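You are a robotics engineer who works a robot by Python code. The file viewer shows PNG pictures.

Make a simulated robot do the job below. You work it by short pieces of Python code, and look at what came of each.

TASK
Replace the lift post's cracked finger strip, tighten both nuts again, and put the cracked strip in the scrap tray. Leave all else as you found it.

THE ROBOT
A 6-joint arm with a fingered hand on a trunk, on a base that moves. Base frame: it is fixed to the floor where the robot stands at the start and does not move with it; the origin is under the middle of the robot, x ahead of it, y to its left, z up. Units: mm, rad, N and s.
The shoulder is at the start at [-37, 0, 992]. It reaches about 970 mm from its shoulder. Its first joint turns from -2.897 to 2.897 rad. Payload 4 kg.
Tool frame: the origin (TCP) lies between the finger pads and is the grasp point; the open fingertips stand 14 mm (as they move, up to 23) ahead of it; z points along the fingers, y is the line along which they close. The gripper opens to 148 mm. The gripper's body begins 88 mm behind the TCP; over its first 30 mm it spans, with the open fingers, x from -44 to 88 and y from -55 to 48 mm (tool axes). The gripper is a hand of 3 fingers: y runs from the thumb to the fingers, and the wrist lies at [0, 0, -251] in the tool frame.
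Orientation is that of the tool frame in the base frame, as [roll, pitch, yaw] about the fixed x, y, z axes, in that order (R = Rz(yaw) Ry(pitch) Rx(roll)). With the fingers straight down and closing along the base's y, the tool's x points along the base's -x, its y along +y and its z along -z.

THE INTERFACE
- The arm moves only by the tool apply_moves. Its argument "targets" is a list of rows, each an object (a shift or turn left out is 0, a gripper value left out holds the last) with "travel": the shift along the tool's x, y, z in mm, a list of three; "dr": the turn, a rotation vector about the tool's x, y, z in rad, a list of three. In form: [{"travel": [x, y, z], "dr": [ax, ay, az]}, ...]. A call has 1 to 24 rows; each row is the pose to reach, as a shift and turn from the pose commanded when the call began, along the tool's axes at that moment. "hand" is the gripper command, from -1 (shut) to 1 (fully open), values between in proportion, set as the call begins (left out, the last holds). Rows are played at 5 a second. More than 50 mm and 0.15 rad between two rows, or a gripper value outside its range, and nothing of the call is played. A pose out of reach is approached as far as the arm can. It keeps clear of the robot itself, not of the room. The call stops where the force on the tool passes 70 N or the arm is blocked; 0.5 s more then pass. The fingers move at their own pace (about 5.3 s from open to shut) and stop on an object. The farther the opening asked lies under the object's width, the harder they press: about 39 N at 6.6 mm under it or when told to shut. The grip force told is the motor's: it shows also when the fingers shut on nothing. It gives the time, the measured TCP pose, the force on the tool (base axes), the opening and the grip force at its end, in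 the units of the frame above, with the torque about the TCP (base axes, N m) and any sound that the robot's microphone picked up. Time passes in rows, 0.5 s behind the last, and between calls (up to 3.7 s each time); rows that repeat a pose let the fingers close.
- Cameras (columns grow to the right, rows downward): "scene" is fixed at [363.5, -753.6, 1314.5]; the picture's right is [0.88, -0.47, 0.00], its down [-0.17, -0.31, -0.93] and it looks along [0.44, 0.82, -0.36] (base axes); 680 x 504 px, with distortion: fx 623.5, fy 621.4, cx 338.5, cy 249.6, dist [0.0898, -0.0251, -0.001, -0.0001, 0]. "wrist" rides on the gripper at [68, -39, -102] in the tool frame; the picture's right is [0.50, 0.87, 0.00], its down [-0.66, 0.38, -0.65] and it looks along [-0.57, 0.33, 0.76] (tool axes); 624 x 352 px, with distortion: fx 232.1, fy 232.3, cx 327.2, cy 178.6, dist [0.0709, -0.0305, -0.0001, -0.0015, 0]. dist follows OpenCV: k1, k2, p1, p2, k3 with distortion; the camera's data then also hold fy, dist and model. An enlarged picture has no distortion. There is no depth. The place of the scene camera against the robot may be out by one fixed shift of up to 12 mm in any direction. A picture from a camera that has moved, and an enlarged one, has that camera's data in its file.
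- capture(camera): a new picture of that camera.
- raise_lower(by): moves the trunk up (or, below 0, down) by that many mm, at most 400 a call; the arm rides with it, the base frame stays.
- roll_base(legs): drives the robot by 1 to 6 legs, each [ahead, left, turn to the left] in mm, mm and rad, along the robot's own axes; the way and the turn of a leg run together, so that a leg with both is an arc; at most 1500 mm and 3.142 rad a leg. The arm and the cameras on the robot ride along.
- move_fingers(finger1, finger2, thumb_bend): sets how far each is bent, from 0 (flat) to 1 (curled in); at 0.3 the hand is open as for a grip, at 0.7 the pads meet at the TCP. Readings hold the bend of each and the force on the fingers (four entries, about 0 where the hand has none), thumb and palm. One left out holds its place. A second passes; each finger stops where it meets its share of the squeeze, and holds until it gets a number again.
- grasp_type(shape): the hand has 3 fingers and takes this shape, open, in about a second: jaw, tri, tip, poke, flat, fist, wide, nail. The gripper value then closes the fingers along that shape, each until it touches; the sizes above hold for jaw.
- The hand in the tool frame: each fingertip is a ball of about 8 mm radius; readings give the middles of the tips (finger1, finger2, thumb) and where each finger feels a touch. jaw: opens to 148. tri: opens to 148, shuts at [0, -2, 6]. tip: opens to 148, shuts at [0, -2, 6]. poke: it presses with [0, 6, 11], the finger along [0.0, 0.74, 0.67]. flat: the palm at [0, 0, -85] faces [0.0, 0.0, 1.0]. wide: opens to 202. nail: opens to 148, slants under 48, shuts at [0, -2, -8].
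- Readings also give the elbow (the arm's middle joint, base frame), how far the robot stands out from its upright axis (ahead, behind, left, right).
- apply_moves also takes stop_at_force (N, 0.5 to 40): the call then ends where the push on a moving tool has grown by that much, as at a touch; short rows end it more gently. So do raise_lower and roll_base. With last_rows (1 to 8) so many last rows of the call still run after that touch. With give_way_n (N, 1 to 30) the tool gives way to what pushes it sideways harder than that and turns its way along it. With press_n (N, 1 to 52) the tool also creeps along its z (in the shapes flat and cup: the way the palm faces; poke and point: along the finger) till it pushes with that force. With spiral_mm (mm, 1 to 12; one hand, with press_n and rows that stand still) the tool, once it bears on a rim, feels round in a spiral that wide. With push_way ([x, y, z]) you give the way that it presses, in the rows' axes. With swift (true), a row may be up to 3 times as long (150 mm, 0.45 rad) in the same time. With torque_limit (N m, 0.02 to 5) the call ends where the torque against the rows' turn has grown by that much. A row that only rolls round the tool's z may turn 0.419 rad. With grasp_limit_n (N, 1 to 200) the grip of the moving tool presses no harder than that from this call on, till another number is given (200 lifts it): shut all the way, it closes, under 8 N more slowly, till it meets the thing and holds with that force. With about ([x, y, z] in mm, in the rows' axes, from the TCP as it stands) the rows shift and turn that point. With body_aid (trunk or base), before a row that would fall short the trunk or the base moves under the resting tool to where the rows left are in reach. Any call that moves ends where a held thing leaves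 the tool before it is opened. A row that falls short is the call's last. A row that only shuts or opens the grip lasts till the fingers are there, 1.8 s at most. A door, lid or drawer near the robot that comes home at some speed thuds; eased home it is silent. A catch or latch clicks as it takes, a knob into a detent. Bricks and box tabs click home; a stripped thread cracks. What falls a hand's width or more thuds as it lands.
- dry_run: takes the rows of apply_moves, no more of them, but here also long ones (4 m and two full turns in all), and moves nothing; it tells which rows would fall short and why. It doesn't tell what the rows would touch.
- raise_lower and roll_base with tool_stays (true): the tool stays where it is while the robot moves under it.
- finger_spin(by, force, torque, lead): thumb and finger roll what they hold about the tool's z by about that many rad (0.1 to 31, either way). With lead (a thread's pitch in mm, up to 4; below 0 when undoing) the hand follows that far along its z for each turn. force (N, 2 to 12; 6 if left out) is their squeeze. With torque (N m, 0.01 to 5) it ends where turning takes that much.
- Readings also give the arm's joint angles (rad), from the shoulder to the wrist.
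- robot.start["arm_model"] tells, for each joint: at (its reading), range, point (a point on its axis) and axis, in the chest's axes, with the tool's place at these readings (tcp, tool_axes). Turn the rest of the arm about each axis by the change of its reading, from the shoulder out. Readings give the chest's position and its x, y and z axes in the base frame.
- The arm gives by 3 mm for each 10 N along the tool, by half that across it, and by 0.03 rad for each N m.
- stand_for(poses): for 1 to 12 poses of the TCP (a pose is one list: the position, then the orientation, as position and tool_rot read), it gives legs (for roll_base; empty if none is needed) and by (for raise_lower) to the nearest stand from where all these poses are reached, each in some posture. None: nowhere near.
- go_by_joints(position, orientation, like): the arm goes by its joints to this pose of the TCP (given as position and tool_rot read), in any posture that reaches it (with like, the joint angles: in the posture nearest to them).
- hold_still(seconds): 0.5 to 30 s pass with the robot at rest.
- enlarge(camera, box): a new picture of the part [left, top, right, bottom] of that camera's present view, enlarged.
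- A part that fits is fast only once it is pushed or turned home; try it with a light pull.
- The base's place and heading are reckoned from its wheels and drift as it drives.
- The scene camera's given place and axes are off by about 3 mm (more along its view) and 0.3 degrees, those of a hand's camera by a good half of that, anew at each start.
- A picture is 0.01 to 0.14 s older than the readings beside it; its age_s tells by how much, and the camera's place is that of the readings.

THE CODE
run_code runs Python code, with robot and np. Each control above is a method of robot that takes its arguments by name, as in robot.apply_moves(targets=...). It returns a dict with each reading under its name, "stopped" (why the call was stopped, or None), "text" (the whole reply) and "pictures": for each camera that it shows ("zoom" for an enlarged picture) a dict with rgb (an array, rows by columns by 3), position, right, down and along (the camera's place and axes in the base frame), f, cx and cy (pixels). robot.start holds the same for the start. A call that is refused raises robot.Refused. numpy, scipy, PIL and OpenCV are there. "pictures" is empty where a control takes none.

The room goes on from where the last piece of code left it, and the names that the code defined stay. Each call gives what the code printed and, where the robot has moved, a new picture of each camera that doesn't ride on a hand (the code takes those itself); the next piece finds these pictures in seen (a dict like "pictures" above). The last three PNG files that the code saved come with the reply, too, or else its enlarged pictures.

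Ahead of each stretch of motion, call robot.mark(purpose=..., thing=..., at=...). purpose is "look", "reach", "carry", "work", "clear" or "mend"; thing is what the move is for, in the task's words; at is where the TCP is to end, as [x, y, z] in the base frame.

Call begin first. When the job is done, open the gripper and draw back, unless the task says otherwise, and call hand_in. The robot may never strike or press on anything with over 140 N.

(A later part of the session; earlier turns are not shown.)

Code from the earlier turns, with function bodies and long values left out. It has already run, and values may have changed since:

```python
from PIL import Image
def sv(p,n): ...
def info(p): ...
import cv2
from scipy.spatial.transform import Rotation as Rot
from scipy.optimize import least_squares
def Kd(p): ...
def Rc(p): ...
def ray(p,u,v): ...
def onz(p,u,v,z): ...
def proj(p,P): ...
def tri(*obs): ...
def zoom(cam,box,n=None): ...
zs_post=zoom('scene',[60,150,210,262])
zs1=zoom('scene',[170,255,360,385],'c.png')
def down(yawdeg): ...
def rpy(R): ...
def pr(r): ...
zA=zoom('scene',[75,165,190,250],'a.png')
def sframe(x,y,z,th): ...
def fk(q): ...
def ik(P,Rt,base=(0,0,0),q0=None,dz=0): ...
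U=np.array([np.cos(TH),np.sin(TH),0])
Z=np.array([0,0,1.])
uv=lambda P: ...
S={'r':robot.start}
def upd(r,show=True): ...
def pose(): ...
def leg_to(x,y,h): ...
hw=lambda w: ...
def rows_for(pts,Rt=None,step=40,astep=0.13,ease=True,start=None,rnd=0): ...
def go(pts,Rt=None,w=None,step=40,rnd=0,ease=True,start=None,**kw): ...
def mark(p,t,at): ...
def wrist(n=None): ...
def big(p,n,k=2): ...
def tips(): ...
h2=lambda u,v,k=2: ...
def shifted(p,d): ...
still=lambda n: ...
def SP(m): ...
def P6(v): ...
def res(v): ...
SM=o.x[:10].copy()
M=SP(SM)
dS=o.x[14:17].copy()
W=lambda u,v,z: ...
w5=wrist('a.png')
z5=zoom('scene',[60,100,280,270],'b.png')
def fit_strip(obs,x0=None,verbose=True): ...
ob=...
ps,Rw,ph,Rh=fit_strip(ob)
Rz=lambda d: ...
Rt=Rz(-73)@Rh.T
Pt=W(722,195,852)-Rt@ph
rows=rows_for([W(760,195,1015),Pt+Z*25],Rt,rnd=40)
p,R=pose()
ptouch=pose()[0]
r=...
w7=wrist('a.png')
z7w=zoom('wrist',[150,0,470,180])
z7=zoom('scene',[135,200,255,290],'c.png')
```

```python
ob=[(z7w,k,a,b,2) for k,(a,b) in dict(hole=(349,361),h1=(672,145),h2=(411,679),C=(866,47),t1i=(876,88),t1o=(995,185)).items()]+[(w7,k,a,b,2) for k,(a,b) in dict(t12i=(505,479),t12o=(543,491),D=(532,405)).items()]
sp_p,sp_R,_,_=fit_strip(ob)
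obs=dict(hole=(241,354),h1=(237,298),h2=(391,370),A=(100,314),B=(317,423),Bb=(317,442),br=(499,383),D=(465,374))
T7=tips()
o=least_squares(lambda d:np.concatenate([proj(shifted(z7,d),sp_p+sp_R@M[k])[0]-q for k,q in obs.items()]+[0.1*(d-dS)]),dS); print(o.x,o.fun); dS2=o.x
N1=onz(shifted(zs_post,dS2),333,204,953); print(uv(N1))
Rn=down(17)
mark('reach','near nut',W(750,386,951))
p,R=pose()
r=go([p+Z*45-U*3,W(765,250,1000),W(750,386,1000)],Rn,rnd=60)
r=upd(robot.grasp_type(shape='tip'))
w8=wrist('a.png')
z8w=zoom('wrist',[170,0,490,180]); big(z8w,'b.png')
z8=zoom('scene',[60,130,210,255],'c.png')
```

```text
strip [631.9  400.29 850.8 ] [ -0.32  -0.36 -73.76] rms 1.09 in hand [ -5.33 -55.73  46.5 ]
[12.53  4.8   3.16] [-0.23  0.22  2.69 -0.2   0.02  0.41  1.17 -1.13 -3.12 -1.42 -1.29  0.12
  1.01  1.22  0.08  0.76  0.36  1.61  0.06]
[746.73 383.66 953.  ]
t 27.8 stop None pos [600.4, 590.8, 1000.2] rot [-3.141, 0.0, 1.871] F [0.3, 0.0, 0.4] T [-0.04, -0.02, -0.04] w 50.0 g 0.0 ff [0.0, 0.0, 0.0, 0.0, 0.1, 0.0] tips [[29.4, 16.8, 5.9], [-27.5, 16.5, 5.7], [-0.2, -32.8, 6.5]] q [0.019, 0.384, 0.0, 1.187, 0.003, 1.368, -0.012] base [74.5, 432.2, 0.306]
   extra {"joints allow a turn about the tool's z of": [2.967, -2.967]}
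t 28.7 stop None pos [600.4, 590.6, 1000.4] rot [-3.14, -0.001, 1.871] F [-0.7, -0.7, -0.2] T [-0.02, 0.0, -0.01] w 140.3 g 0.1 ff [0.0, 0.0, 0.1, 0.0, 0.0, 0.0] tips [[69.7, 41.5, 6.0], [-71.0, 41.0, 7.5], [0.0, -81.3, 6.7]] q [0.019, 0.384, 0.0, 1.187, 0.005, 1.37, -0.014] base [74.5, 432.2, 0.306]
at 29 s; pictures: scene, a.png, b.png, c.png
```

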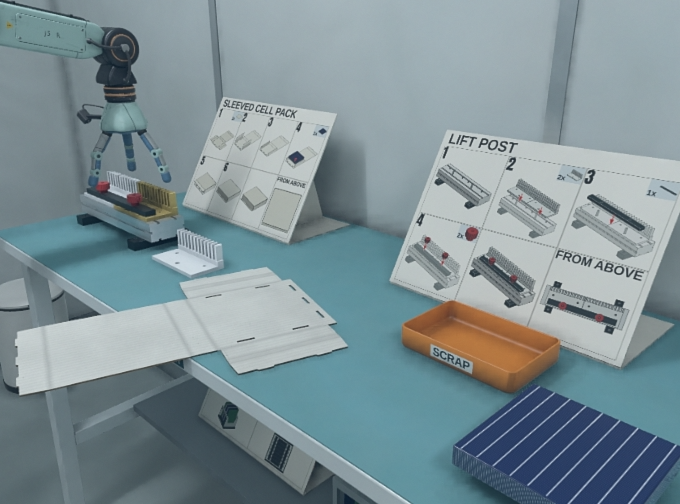

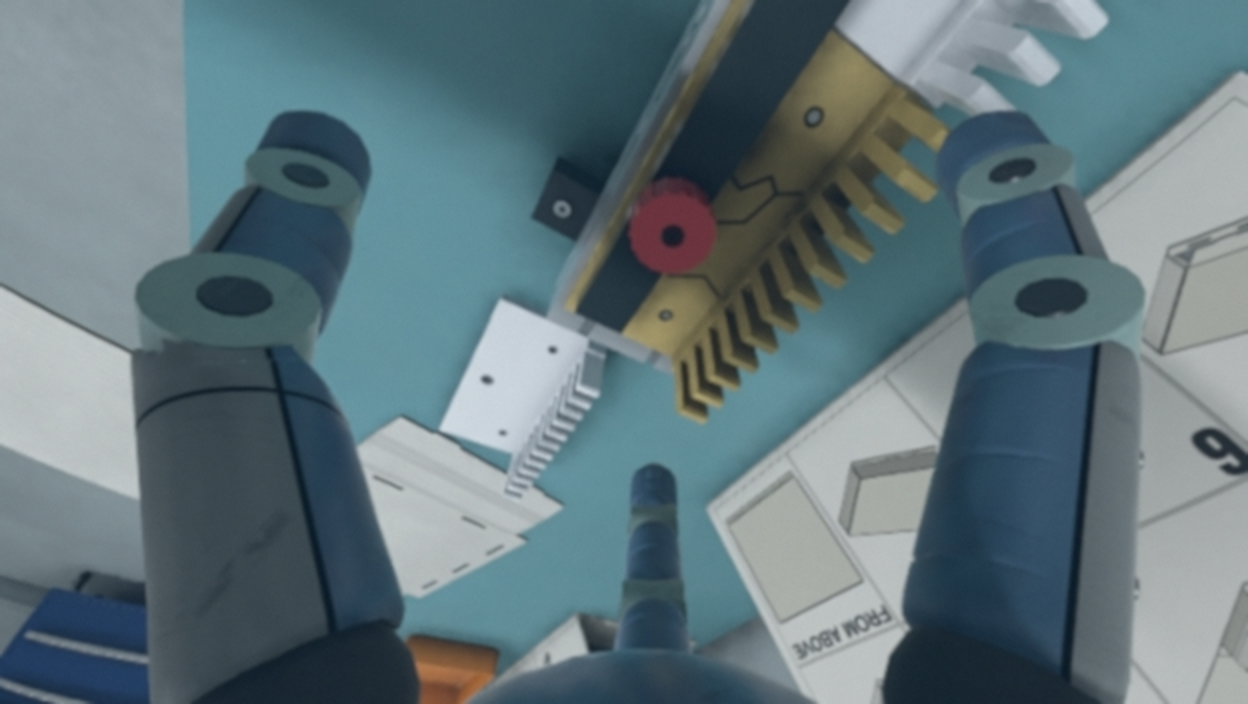

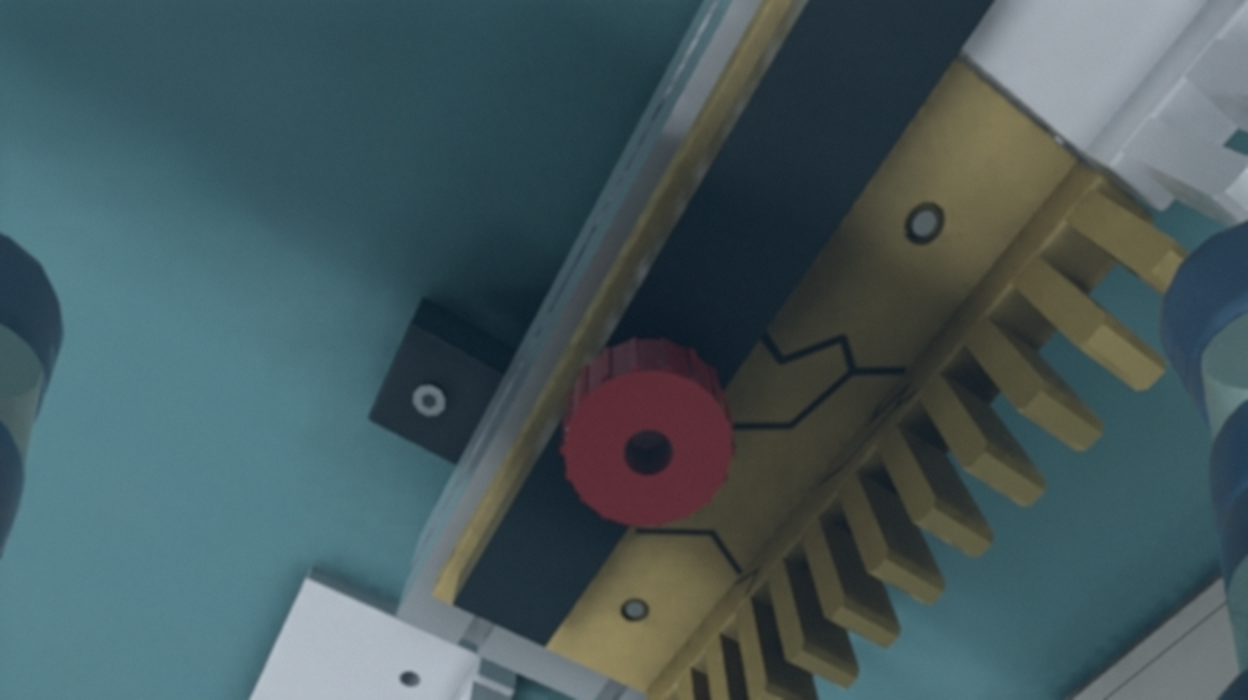

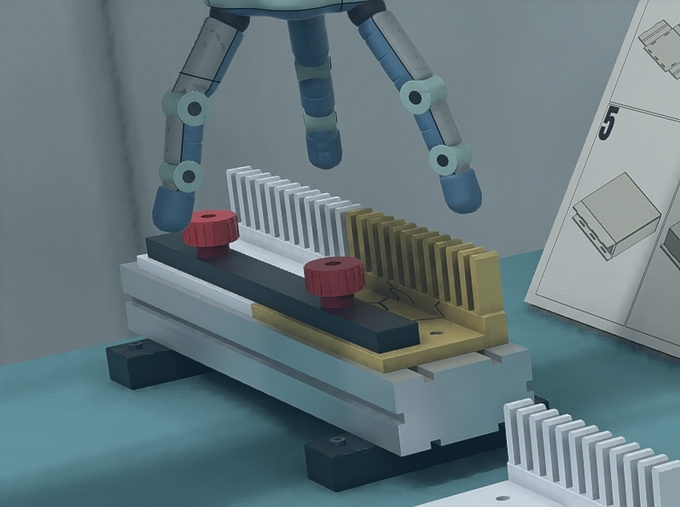

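```python
T8=tips()
def res(v):
    x,y,z,th,hn,D,dx,dy,dz,bw,bl,bt=v; F=P6([x,y,z,0,0,th]); d=np.array([dx,dy,dz]); t=SM[4]
    Q=dict(M); Q.update(n1=np.array([0,0,hn]),n2=np.array([-D,0,hn]),wA=M['A']-[D,0,0],bnf=np.array([bl/2-D/2,-bw/2,t+bt]),bnb=np.array([bl/2-D/2,bw/2,t+bt]),bff=np.array([-bl/2-D/2,-bw/2,t+bt]),bnfb=np.array([bl/2-D/2,-bw/2,t]))
    R=[proj(z8w,F(Q[k]))[0]-h2(*q) for k,q in dict(n1=(648,452),h1=(925,223),h2=(635,609),D=(646,692),bnb=(548,646),bnf=(453,604)).items()]
    R+=[proj(w8,F(Q[k]))[0]-h2(*q) for k,q in dict(t12i=(680,410),t12o=(705,420)).items()]
    R+=[proj(shifted(zA,d),F(Q[k]))[0]-q for k,q in dict(n1=(346,179),n2=(163,109),h2=(499,281),B=(420,320),A=(228,240),D=(569,287),Bb=(421,340),br=(605,295),wA=(59,167),bnf=(410,280),bnb=(471,264),bff=(70,140),bnfb=(412,311),t12i=(551,166),t12o=(585,160)).items()]
    R+=[0.3*(proj(shifted(z8,d),P)[0]-q) for P,q in zip(T8,[(324,152),(463,196),(171,214)])]
    R+=[0.1*(d-dS2)]
    return np.concatenate(R)
o=least_squares(res,[600,590,910,-1.28,42,142,*dS2,24,270,12]); print({k:round(float(x),3) for k,x in zip('x,y,z,th,hn,D,dx,dy,dz,bw,bl,bt'.split(','),o.x)},o.fun.std()); print(o.fun)
post=o.x.copy(); FP=P6([*post[:3],0,0,post[3]]); print(FP([0,0,post[4]]),FP([-post[5],0,post[4]]),np.degrees(post[3])+90)
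for k,q in dict(hole=(487,380),h1=(553,350),h2=(503,433),A=(500,299),B=(441,429)).items(): print(k,onz(w8,*h2(*q),858.2)-(sp_p+sp_R@M[k]))
zn=post[2]+post[4]
print('nut dia',np.linalg.norm(onz(z8w,*h2(562,447),zn)-onz(z8w,*h2(734,447),zn)),'bore',np.linalg.norm(onz(z8w,*h2(624,452),zn)-onz(z8w,*h2(672,452),zn)))
for dz in (0,-13,-15,-22,-24): print(dz,proj(shifted(zA,post[6:9]),FP([0,0,post[4]+dz])))
```

```text
{'x': 602.362, 'y': 598.165, 'z': 910.885, 'th': -1.272, 'hn': 41.329, 'D': 141.921, 'dx': 13.485, 'dy': -2.562, 'dz': 7.096, 'bw': 24.212, 'bl': 265.747, 'bt': 12.313} 1.0764384332298662
[-0.89  0.23 -3.12  0.06  1.39 -0.39  1.09 -0.67  0.95  0.12  0.88 -0.06
  0.95  0.1   1.25  0.29  0.11  0.42  1.35 -0.56  0.19  0.07 -0.87  0.5
 -1.17 -2.13  0.64 -2.89  0.43  0.66  0.03  0.52 -0.45 -1.45 -1.12 -0.17
 -0.04  1.35  0.41 -1.32  0.72  2.32 -0.33  1.3  -0.37 -0.08  1.69  0.83
  0.43  2.12  0.65  1.64  0.1  -0.74  0.39]
[602.36 598.17 952.21] [560.59 733.8  952.21] 17.119318435051852
hole [ 0.42 -2.38 -0.01]
h1 [ 0.45 -1.76  0.46]
h2 [ 0.82 -3.17 -0.17]
A [-0.03 -1.42  0.35]
B [ 1.02 -1.2  -0.55]
nut dia 29.95271047989458 bore 8.390633734952216
0 [[346.11 179.42]]
-13 [[350.24 214.04]]
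-15 [[350.88 219.35]]
-22 [[353.09 237.87]]
-24 [[353.72 243.15]]
at 29 s; pictures: none, as the robot has not moved
```

```python
N1=np.array([602.4,598.2,0]); N2=np.array([560.6,733.8,0])
mark('reach','near nut',N1+Z*951.5)
r=go([N1+Z*980],Rn,w=46,step=1.8)
w9=wrist('a.png')
z9w=zoom('wrist',[230,50,430,162]); big(z9w,'b.png')
z9=zoom('scene',[80,150,190,232],'c.png')
```

```text
t 34.3 stop None pos [604.1, 597.9, 980.6] rot [-3.14, -0.001, 1.871] F [0.4, 0.2, 0.1] T [0.02, 0.01, -0.03] w 44.9 g 0.0 ff [0.0, 0.1, 0.0, 0.0, 0.0, 0.0] tips [[27.3, 16.4, 5.9], [-25.8, 15.4, 5.6], [-0.1, -31.3, 6.9]] q [0.007, 0.407, 0.0, 1.208, 0.002, 1.326, 0.0] base [74.5, 432.2, 0.306]
   extra {"joints allow a turn about the tool's z of": [2.967, -2.967]}
at 34 s; pictures: scene, a.png, b.png, c.png
```

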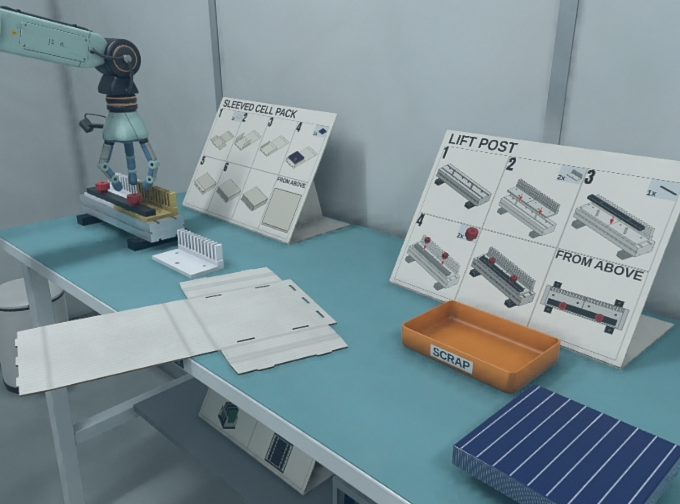

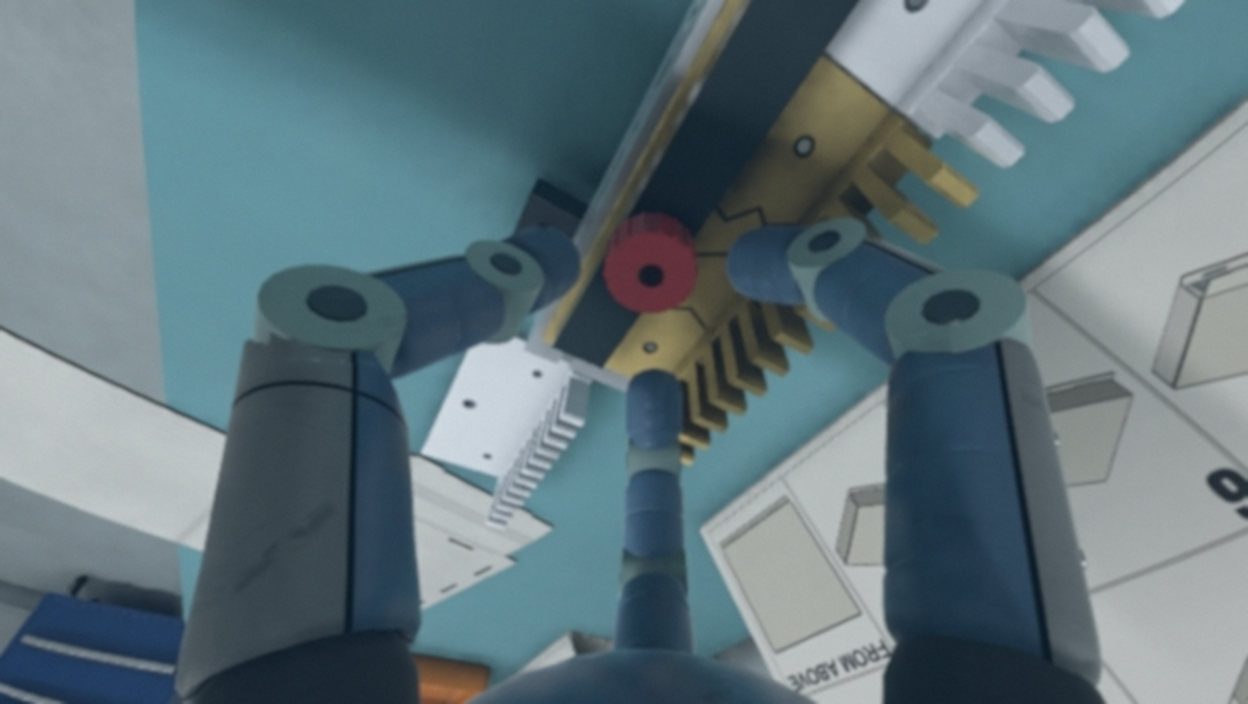

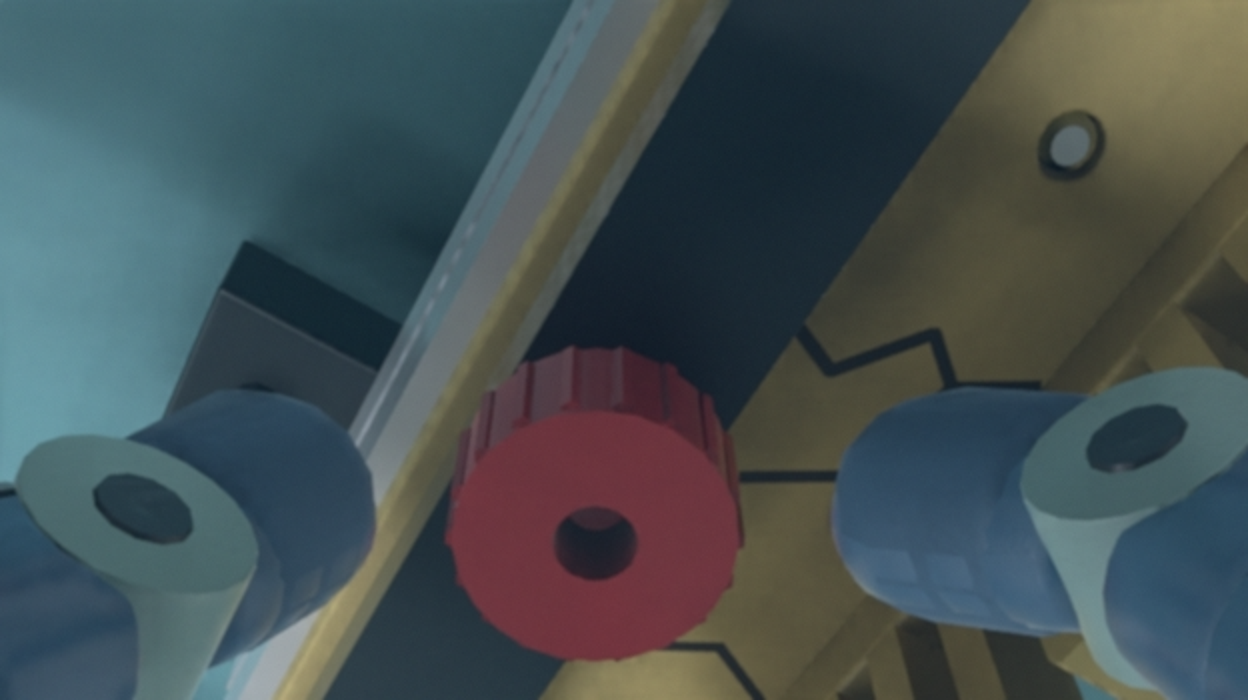

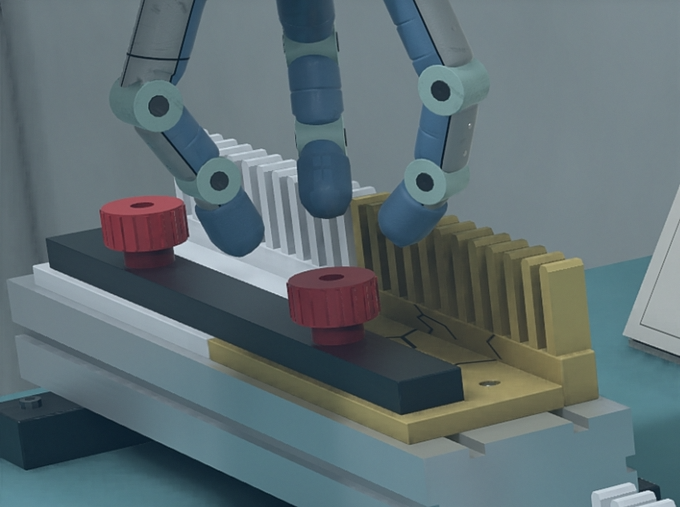

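```python
n=onz(z9w,*h2(596,543),952.2); print(n)
N1=np.r_[(n[:2]+N1[:2])/2,0]; print(N1)
r=go([N1+Z*951.5],Rn,step=12)
z10w=zoom('wrist',[230,90,430,202]); big(z10w,'a.png')
z10=zoom('scene',[80,150,190,232])
mark('work','near nut',N1+Z*953)
r=upd(robot.finger_spin(by=-6.28,force=10,lead=-1.5)); print(r['text'][-700:])
z11w=zoom('wrist',[230,90,430,202]); big(z11w,'b.png')
z11=zoom('scene',[80,150,190,232])
Image.fromarray(np.hstack([z10['rgb'],z11['rgb']])).save('c.png')
```

```text
[602.65 600.2  952.2 ]
[602.52 599.2    0.  ]
t 35.4 stop None pos [600.6, 600.1, 951.7] rot [-3.141, -0.002, 1.863] F [0.3, 0.5, 0.5] T [-0.02, -0.06, 0.01] w 44.9 g 0.0 ff [0.0, 0.1, 0.1, 0.1, 0.0, 0.0] tips [[27.3, 16.4, 5.9], [-25.8, 15.4, 5.6], [-0.1, -31.3, 6.9]] q [0.003, 0.419, 0.0, 1.269, 0.002, 1.251, 0.012] base [74.5, 432.2, 0.306]
   extra {"joints allow a turn about the tool's z of": [2.967, -2.967]}
t 78.3 stop None pos [602.6, 596.9, 953.4] rot [-3.133, 0.003, -2.089] F [0.5, 0.6, 0.1] T [0.0, -0.03, -0.01] w 33.0 g 0.2 ff [0.0, 0.1, 0.0, 0.0, 0.1, 0.1] tips [[20.8, 12.5, 6.2], [-22.0, 12.7, 6.0], [0.4, -24.9, 6.1]] q [0.007, 0.414, 0.0, 1.274, -0.002, 1.246, -2.323] base [74.5, 432.2, 0.306]
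   extra {'mean force': [-0.04, 0.02, -0.1], 'fingers rolled': -6.283, 'strokes': 6}
]
tool_rot: [-3.133, 0.003, -2.089]
contact_force: [0.5, 0.6, 0.1]
mean force: [-0.04, 0.02, -0.1]
torque: [0.0, -0.03, -0.01]
gripper_width: 33.0
grasp_force: 0.2
shape: tip
bend: [0.61, 0.61, 0.61]
finger forces: [0.0, 0.1, 0.0, 0.0, 0.1, 0.1]
fingertips: [[20.8, 12.5, 6.2], [-22.0, 12.7, 6.0], [0.4, -24.9, 6.1]]
joint angles: [0.007, 0.414, 0.0, 1.274, -0.002, 1.246, -2.323]
elbow: [277.4, 496.6, 1273.7]
trunk travel left (down, up): [-141.0, 176.0]
robot x, y, heading: [74.5, 432.2, 0.306]
stands out: [604.0, 316.0, 330.0, 260.0]
chest position: [12.0, 415.9, 997.6]
chest axes: [[0.9343, 0.2954, -0.1993], [-0.3015, 0.9535, 0.0], [0.1901, 0.0601, 0.9799]]
fingers rolled: -6.283
strokes: 6
at 78 s; pictures: scene, a.png, b.png, c.png
```

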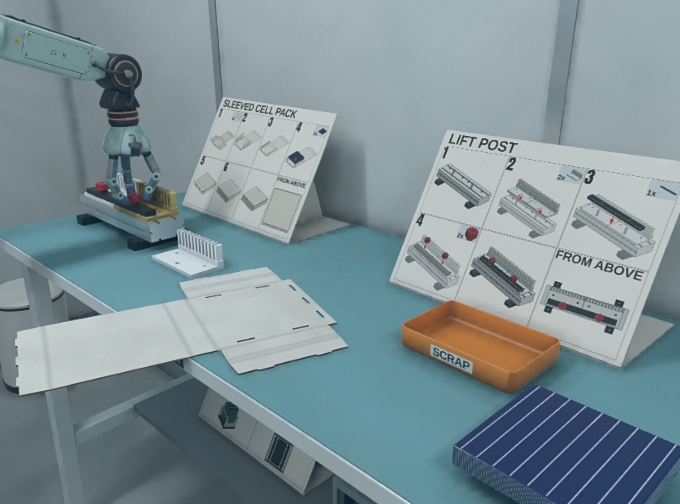

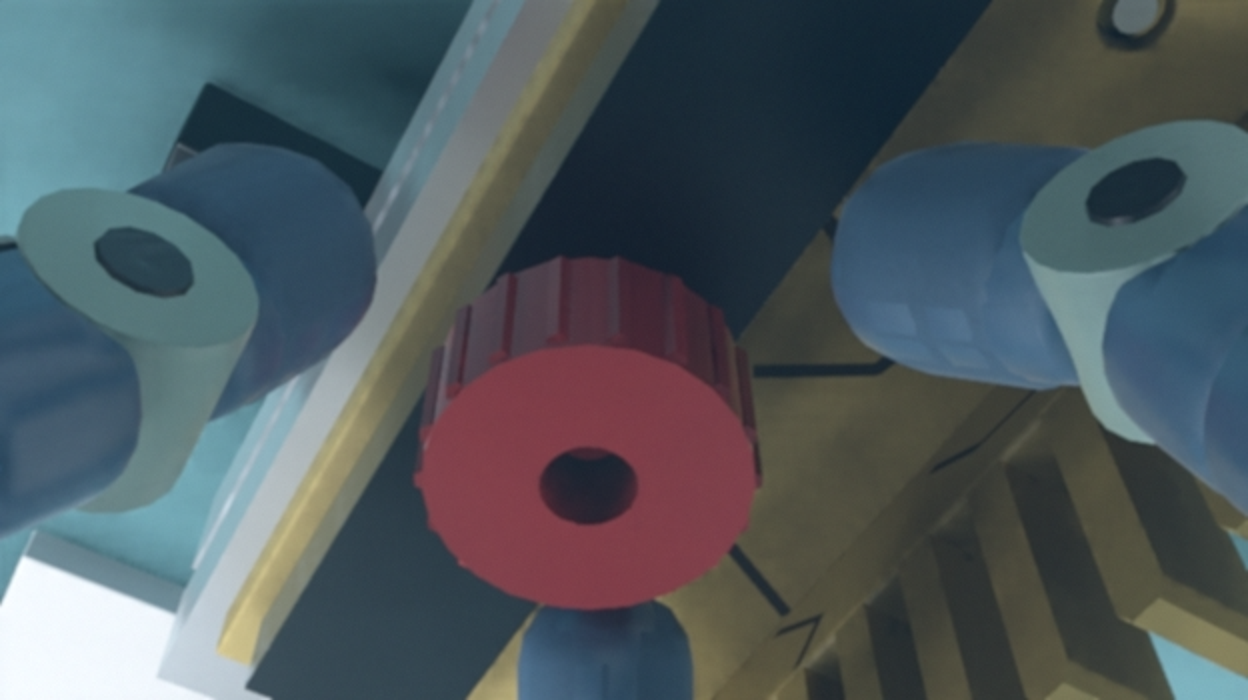

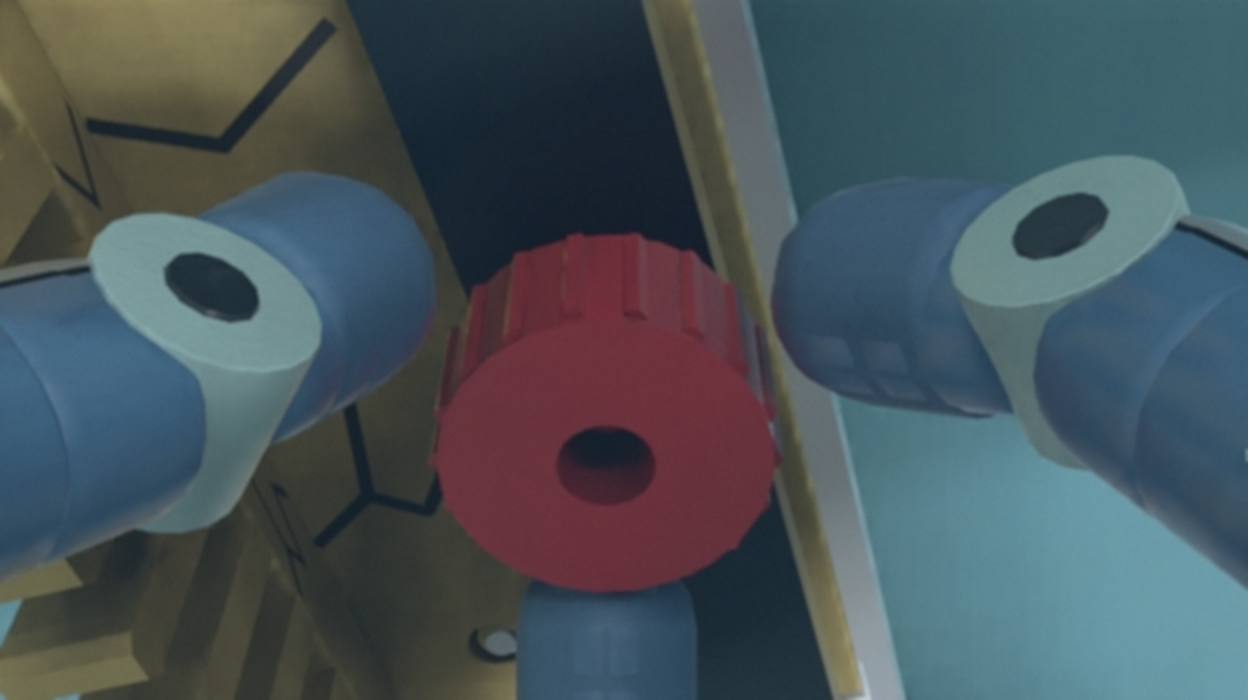

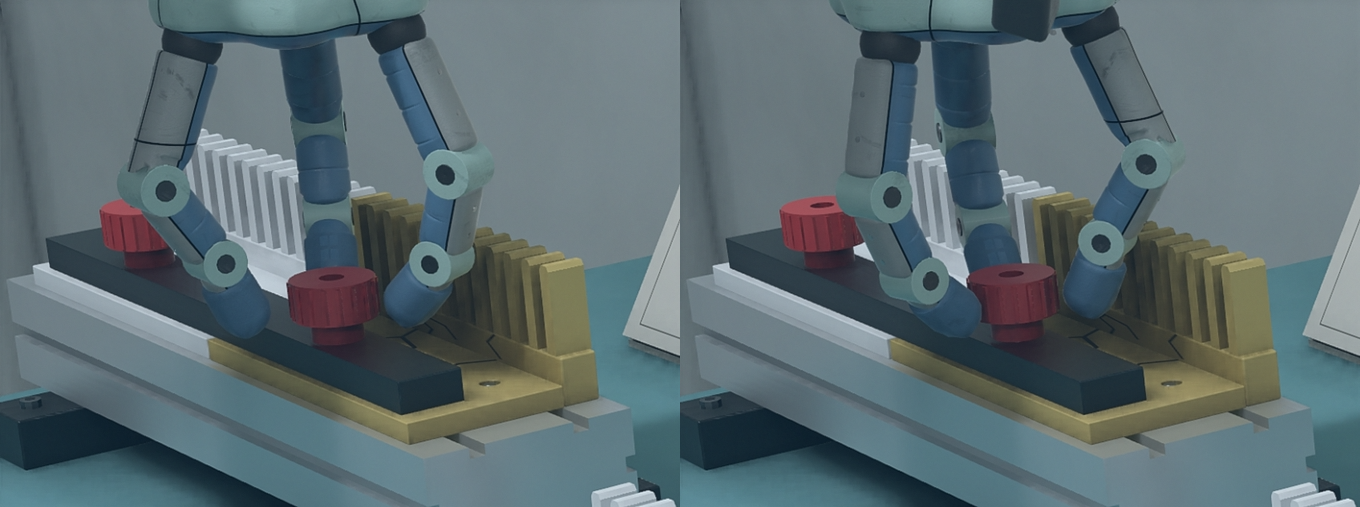

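```python
def shift_of(a,b,box,m=14):
    x0,y0,x1,y1=box; k=4
    A=cv2.resize(a['rgb'][y0:y1,x0:x1],None,fx=k,fy=k,interpolation=cv2.INTER_CUBIC); Bm=cv2.resize(b['rgb'][y0-m:y1+m,x0-m:x1+m],None,fx=k,fy=k,interpolation=cv2.INTER_CUBIC)
    c=cv2.matchTemplate(Bm,A,cv2.TM_CCOEFF_NORMED); _,mx,_,l=cv2.minMaxLoc(c); return np.array(l)/k-m,round(mx,2)
print('nut',shift_of(z10,z11,(308,270,358,288)),'post',shift_of(z10,z11,(380,390,560,470)))
print('px per mm',proj(shifted(z11,post[6:9]),[N1+Z*952,N1+Z*962]))
print(onz(z10w,*h2(588,486),952.2),onz(z11w,*h2(606,464),953.5))
print(tri((z8w,*h2(648,452)),(z9w,*h2(596,543)),(z10w,*h2(588,486)),(shifted(z11w,-1.3*Z),*h2(606,464))))
zc=zoom('scene',[565,180,665,255],'a.png')
zc=zoom('scene',[425,150,505,215],'b.png')
```

```text
nut (array([-0.5 , -3.25]), 0.84) post (array([1.5, 0. ]), 0.99)
px per mm [[331.11 277.64]
 [327.79 249.92]]
[602.33 598.04 952.2 ] [603.18 597.53 953.5 ]
(array([603.06, 598.42, 951.04]), [0.3, 1.2, 0.9, 0.1])
at 78 s; pictures: a.png, b.png
```

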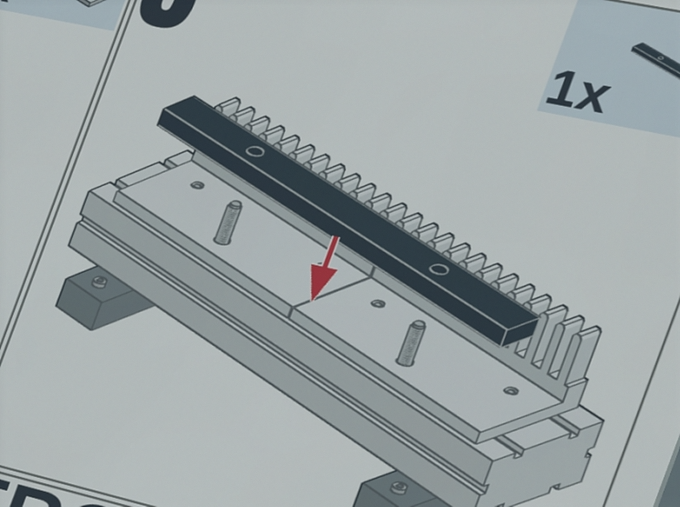

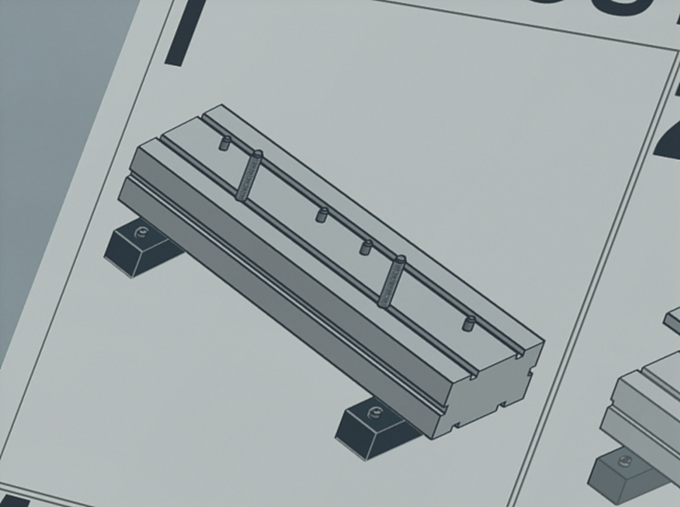

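```python
N1=np.array([602.8,597.9,0])
def spin_rows(ang,dz=0,first=1,last=0,dxy=(0,0),st=0.41):
    n=int(np.ceil(abs(ang)/st))
    rows=[{'travel':[0,0,0],'dr':[0,0,0]}]*first
    rows=rows+[{'travel':[float(dxy[0]*i/n),float(dxy[1]*i/n),float(dz*i/n)],'dr':[0,0,float(ang*i/n)]} for i in range(1,n+1)]
    return rows+[rows[-1]]*last
q6=lambda:S['r']['joint angles'][6]
print(robot.dry_run(targets=spin_rows(2.8-q6()))['text'])
mark('work','near nut',N1+Z*955)
r=upd(robot.apply_moves(targets=spin_rows(2.8-q6()),hand=hw(38)))
za=zoom('scene',[80,150,190,232]); zaw=zoom('wrist',[230,90,430,202])
try:
    r=upd(robot.apply_moves(targets=spin_rows(-5.6,-1.3,last=2),hand=-1,grasp_limit_n=9))
except robot.Refused as e: print(e)
zb=zoom('scene',[80,150,190,232]); zbw=zoom('wrist',[230,90,430,202])
Image.fromarray(np.hstack([za['rgb'],zb['rgb']])).save('a.png')
Image.fromarray(np.hstack([zaw['rgb'],zbw['rgb']])).save('b.png')
for z in (za,zb): print('nut',shift_of(z10,z,(308,270,358,288)),'post',shift_of(z10,z,(380,390,560,470)))
```

```text
every row is in reach
fingertips at the last pose, as now bent (base frame): [[605.0, 572.0, 947.0], [579.0, 607.0, 946.0], [623.0, 612.0, 947.0]]
t 81.8 stop None pos [602.6, 597.1, 952.5] rot [-3.138, -0.003, -0.929] F [0.8, -0.2, -0.2] T [-0.02, 0.03, -0.04] w 37.5 g 0.1 ff [0.1, 0.0, 0.0, 0.0, 0.1, 0.0] tips [[24.0, 13.8, 5.9], [-24.1, 14.4, 6.1], [0.6, -27.0, 6.7]] q [0.01, 0.415, 0.0, 1.272, 0.0, 1.25, 2.796] base [74.5, 432.2, 0.306]
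   extra {"joints allow a turn about the tool's z of": [0.175, -5.76]}
t 86.1 stop None pos [602.6, 596.3, 952.9] rot [-3.132, -0.004, -1.61] F [-0.1, -1.3, -0.6] T [0.05, 0.0, -0.03] w 23.8 g 8.7 ff [8.1, 8.9, 0.0, 0.0, 10.0, 0.0] tips [[17.4, 9.6, 4.4], [-18.0, 10.9, 5.8], [-0.2, -19.9, 5.8]] q [0.007, 0.414, 0.0, 1.274, -0.003, 1.246, -2.803] base [74.5, 432.2, 0.306]
   extra {'mean force': [-0.1, -0.71, -1.12], 'touch': [[12.0, 6.8, 6.2], [-13.5, 9.1, 5.6], [-1.8, -14.9, 6.2]], "joints allow a turn about the tool's z of": [5.76, -0.175]}
nut (array([-3.5 , -3.25]), 0.44) post (array([1.5, 0. ]), 0.99)
nut (array([ 0.25, -6.75]), 0.62) post (array([1.5, 0. ]), 0.99)
at 86 s; pictures: scene, a.png, b.png
```

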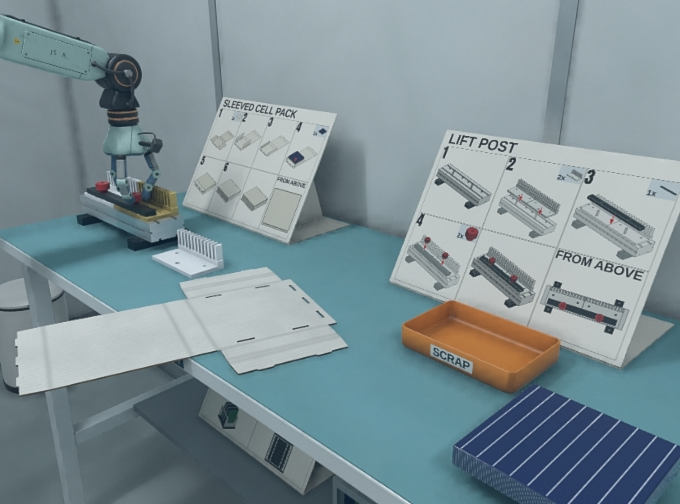

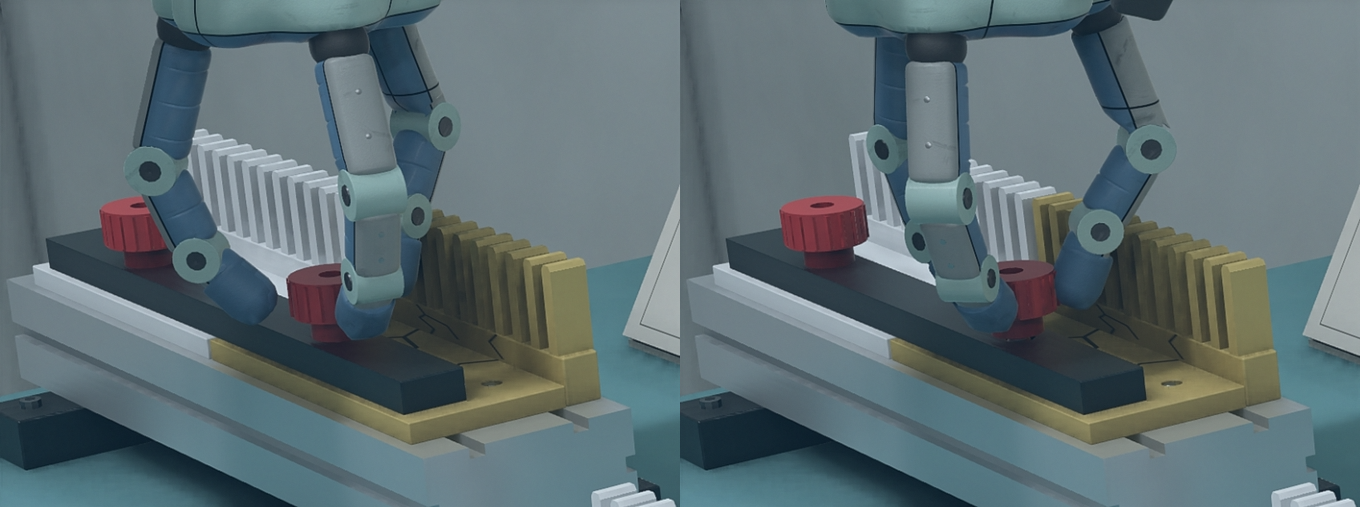

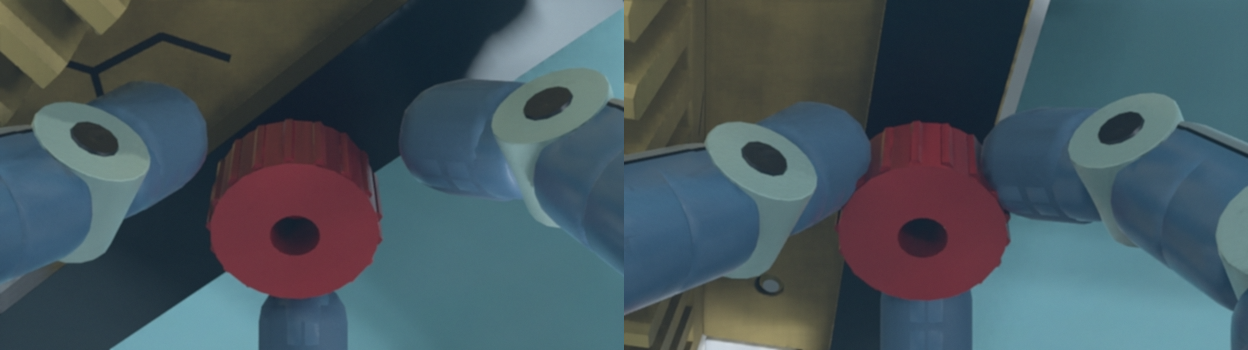

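```python
def redtop(z,x0,x1,y0,y1):
    a=z['rgb'][y0:y1,x0:x1].astype(float); m=(a[...,0]>1.45*a[...,1])&(a[...,0]>45)
    rows=np.where(m.sum(1)>=6)[0]; return (int(rows[0]+y0),int(rows[-1]+y0)) if len(rows) else None
print(redtop(z10,310,360,200,360),redtop(z11,310,360,200,360),redtop(zb,310,360,200,360))
PULL=1.6; ims=[]; turned1=6.28+5.6
def undo_stroke(back_dz):
    upd(robot.apply_moves(targets=spin_rows(5.6,back_dz),hand=hw(38)),False)
    return upd(robot.apply_moves(targets=spin_rows(-5.6,-1.12-PULL,last=3),hand=-1,grasp_limit_n=9),False)
for i in range(3):
    r=undo_stroke(0 if i==0 else PULL); turned1+=5.6
    z=zoom('scene',[80,150,190,232]); ims.append(z['rgb'][180:400,220:450])
    print(r['time_s'],r['stopped'],r['position'],r['mean force'],r['torque'],redtop(z,310,360,200,360),shift_of(z10,z,(380,390,560,470)))
    if r['stopped'] or r['mean force'][2]>-1.2: break
Image.fromarray(np.hstack(ims)).resize((460*len(ims),440),Image.BICUBIC).save('a.png')
```

```text
(267, 345) (265, 341) (268, 336)
94.9 None [603.1, 597.7, 956.1] [-1.44, -0.82, -2.63] [0.01, 0.01, -0.04] (265, 333) (array([1.5, 0. ]), 0.99)
103.7 None [603.1, 596.4, 955.9] [0.98, 0.7, -2.1] [-0.01, -0.05, -0.02] (262, 330) (array([1.5, 0. ]), 0.99)
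112.3 None [602.9, 597.5, 959.4] [0.45, 0.04, -0.07] [-0.04, -0.02, -0.01] (255, 324) (array([1.5, 0. ]), 0.99)
at 112 s; pictures: scene, a.png
```

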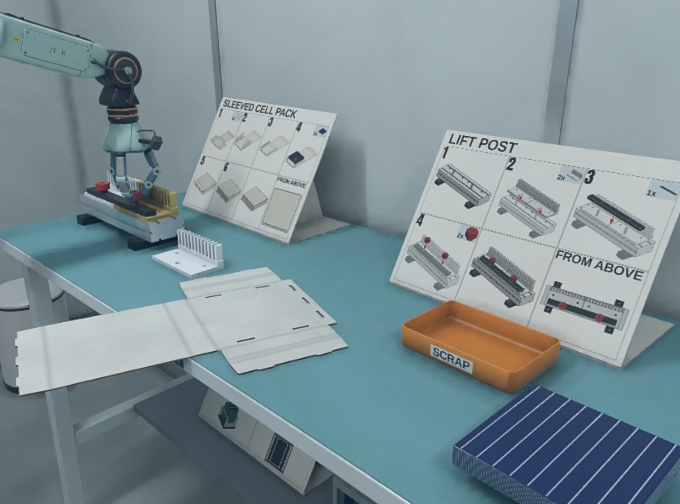

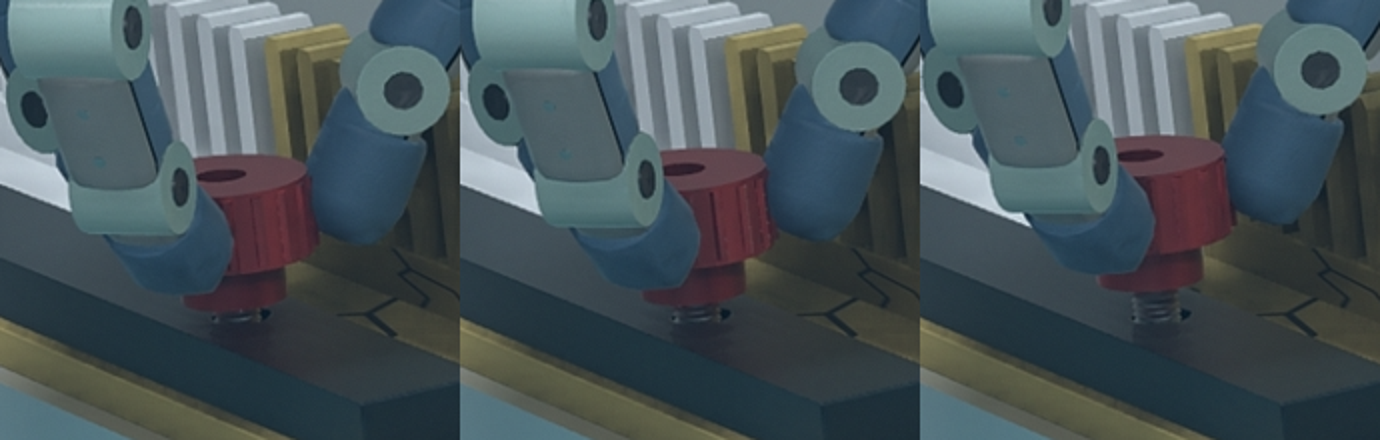

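```python
def go_roll(pts,roll,w=None,step=35,rnd=30,amax=0.3,level=True,**kw):
    # path through pts while rolling about the tool's z only
    p0,R0=pose(); P=np.vstack([p0]+list(pts)); L=np.linalg.norm(np.diff(P,axis=0),axis=1).sum()
    n=max(1.25*L/step,1.25*abs(roll)/amax)
    rows=rows_for(pts,None,step=1.25*L/n,rnd=rnd); n=len(rows)
    t=np.arange(1,n+1)/n; t=0.5*t+0.5*(3*t*t-2*t**3)
    for rw,f in zip(rows,t): rw['dr']=[0,0,float(roll*f)]
    if w is not None: kw['hand']=hw(w)
    return upd(robot.apply_moves(targets=rows,**kw))
nutfree_w=zoom('wrist',[230,90,430,202]); nutfree_s=zoom('scene',[80,150,190,232]); nutfree_pose=pose()
K1=W(592,390,0); K2=W(592,532,0)
mark('carry','near nut',K1+Z*872)
r=upd(robot.apply_moves(targets=[{'travel':[0,0,-4.*i],'dr':[0,0,0]} for i in range(1,5)],stop_at_force=5))
z12=zoom('scene',[80,150,190,232],'a.png')
if not r['stopped']:
    p,R=pose()
    r=go_roll([p+Z*12,K1+Z*975,K1+Z*884],2.8,rnd=60)
    w13=wrist('b.png'); z13=zoom('scene',[30,170,190,290],'c.png')
```

```text
t 113.5 stop None pos [601.9, 596.5, 975.1] rot [-3.135, 0.001, -1.607] F [0.5, -1.2, 0.2] T [0.01, -0.01, -0.03] w 27.4 g 8.8 ff [7.4, 7.4, 0.0, 0.0, 7.3, 0.1] tips [[17.3, 8.7, 5.1], [-17.5, 9.6, 4.7], [0.1, -21.1, 5.0]] q [0.009, 0.4, 0.0, 1.23, 0.0, 1.304, -2.808] base [74.5, 432.2, 0.306]
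   extra {'touch': [[12.8, 6.2, 5.0], [-12.6, 8.5, 5.2], [-0.8, -15.0, 5.4]], "joints allow a turn about the tool's z of": [5.76, -0.175]}
Traceback (most recent call last):
  File "code28", line 18, in <module>
    r=go_roll([p+Z*12,K1+Z*975,K1+Z*884],2.8,rnd=60)
  File "code28", line 10, in go_roll
    return upd(robot.apply_moves(targets=rows,**kw))
               ~~~~~~~~~~~~~~~~~^^^^^^^^^^^^^^^^^^^
Refused: row 1 steps farther than a row can; nothing moved
at 114 s; pictures: scene, a.png
```

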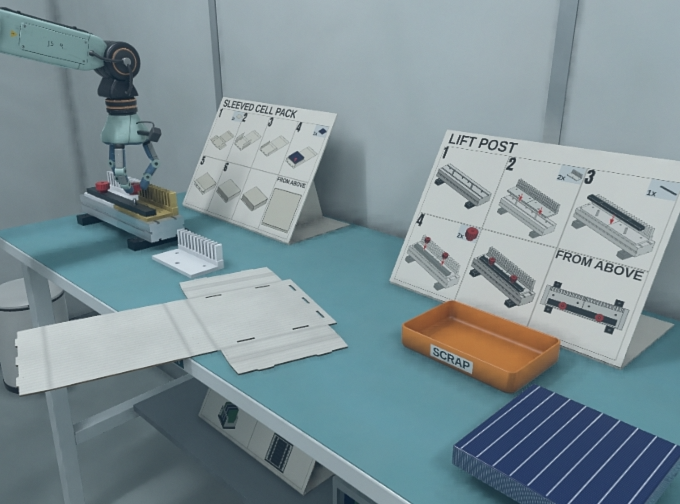

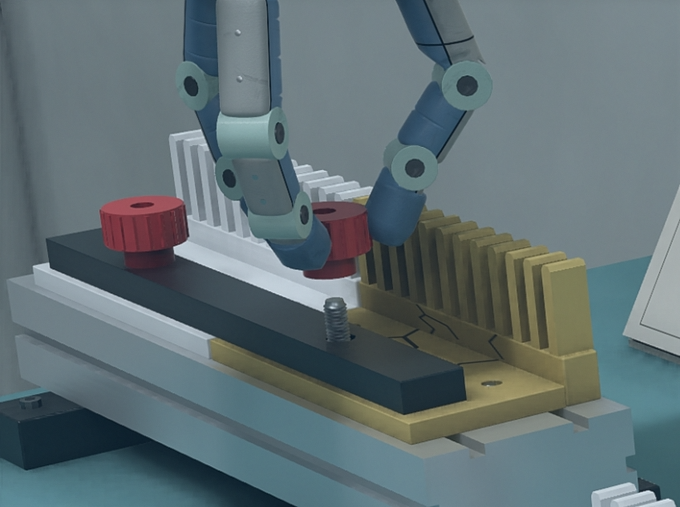

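```python
p,R=pose()
r=go([p+Z*5-U*15,K1+Z*970,K1+Z*884],down(41),rnd=60)
p,R=pose()
r=go([p-Z*18],step=3,ease=False,stop_at_force=2)
k1_pose=pose()
w13=wrist('b.png'); z13=zoom('scene',[20,170,180,290],'c.png')
```

```text
t 118.6 stop None pos [450.2, 547.8, 883.5] rot [-3.14, 0.0, 2.284] F [0.0, 0.5, 0.2] T [0.02, 0.01, -0.04] w 27.8 g 9.0 ff [7.0, 7.6, 0.1, 0.0, 8.2, 0.0] tips [[16.9, 10.2, 4.5], [-17.5, 9.6, 4.7], [0.7, -19.8, 5.3]] q [0.014, 0.099, 0.0, 2.009, 0.003, 0.834, -0.422] base [74.5, 432.2, 0.306]
   extra {'touch': [[12.5, 6.4, 5.1], [-12.6, 8.7, 4.9], [-1.7, -14.6, 5.0]], "joints allow a turn about the tool's z of": [3.316, -2.443]}
t 120.4 stop stopped in row 7: the force on the tool changed by as much as was asked; the commanded pose now lies on the row's line, as far along as the tool got pos [450.6, 549.5, 872.6] rot [-3.14, -0.001, 2.284] F [0.2, 0.3, 0.7] T [-0.01, 0.02, 0.04] w 28.5 g 8.9 ff [7.3, 7.9, 0.0, 0.0, 8.5, 0.0] tips [[16.9, 10.2, 4.5], [-17.5, 9.6, 4.7], [0.7, -19.8, 5.3]] q [0.01, 0.119, 0.0, 2.021, 0.003, 0.803, -0.421] base [74.5, 432.2, 0.306]
   extra {'touch': [[12.9, 6.2, 5.4], [-13.2, 7.4, 4.8], [-1.2, -15.5, 4.4]], "joints allow a turn about the tool's z of": [3.316, -2.618], 'stopped in row 7': "the force on the tool changed by as much as was asked; the commanded pose now lies on the row's line, as far along as the tool got"}
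at 120 s; pictures: scene, b.png, c.png
```

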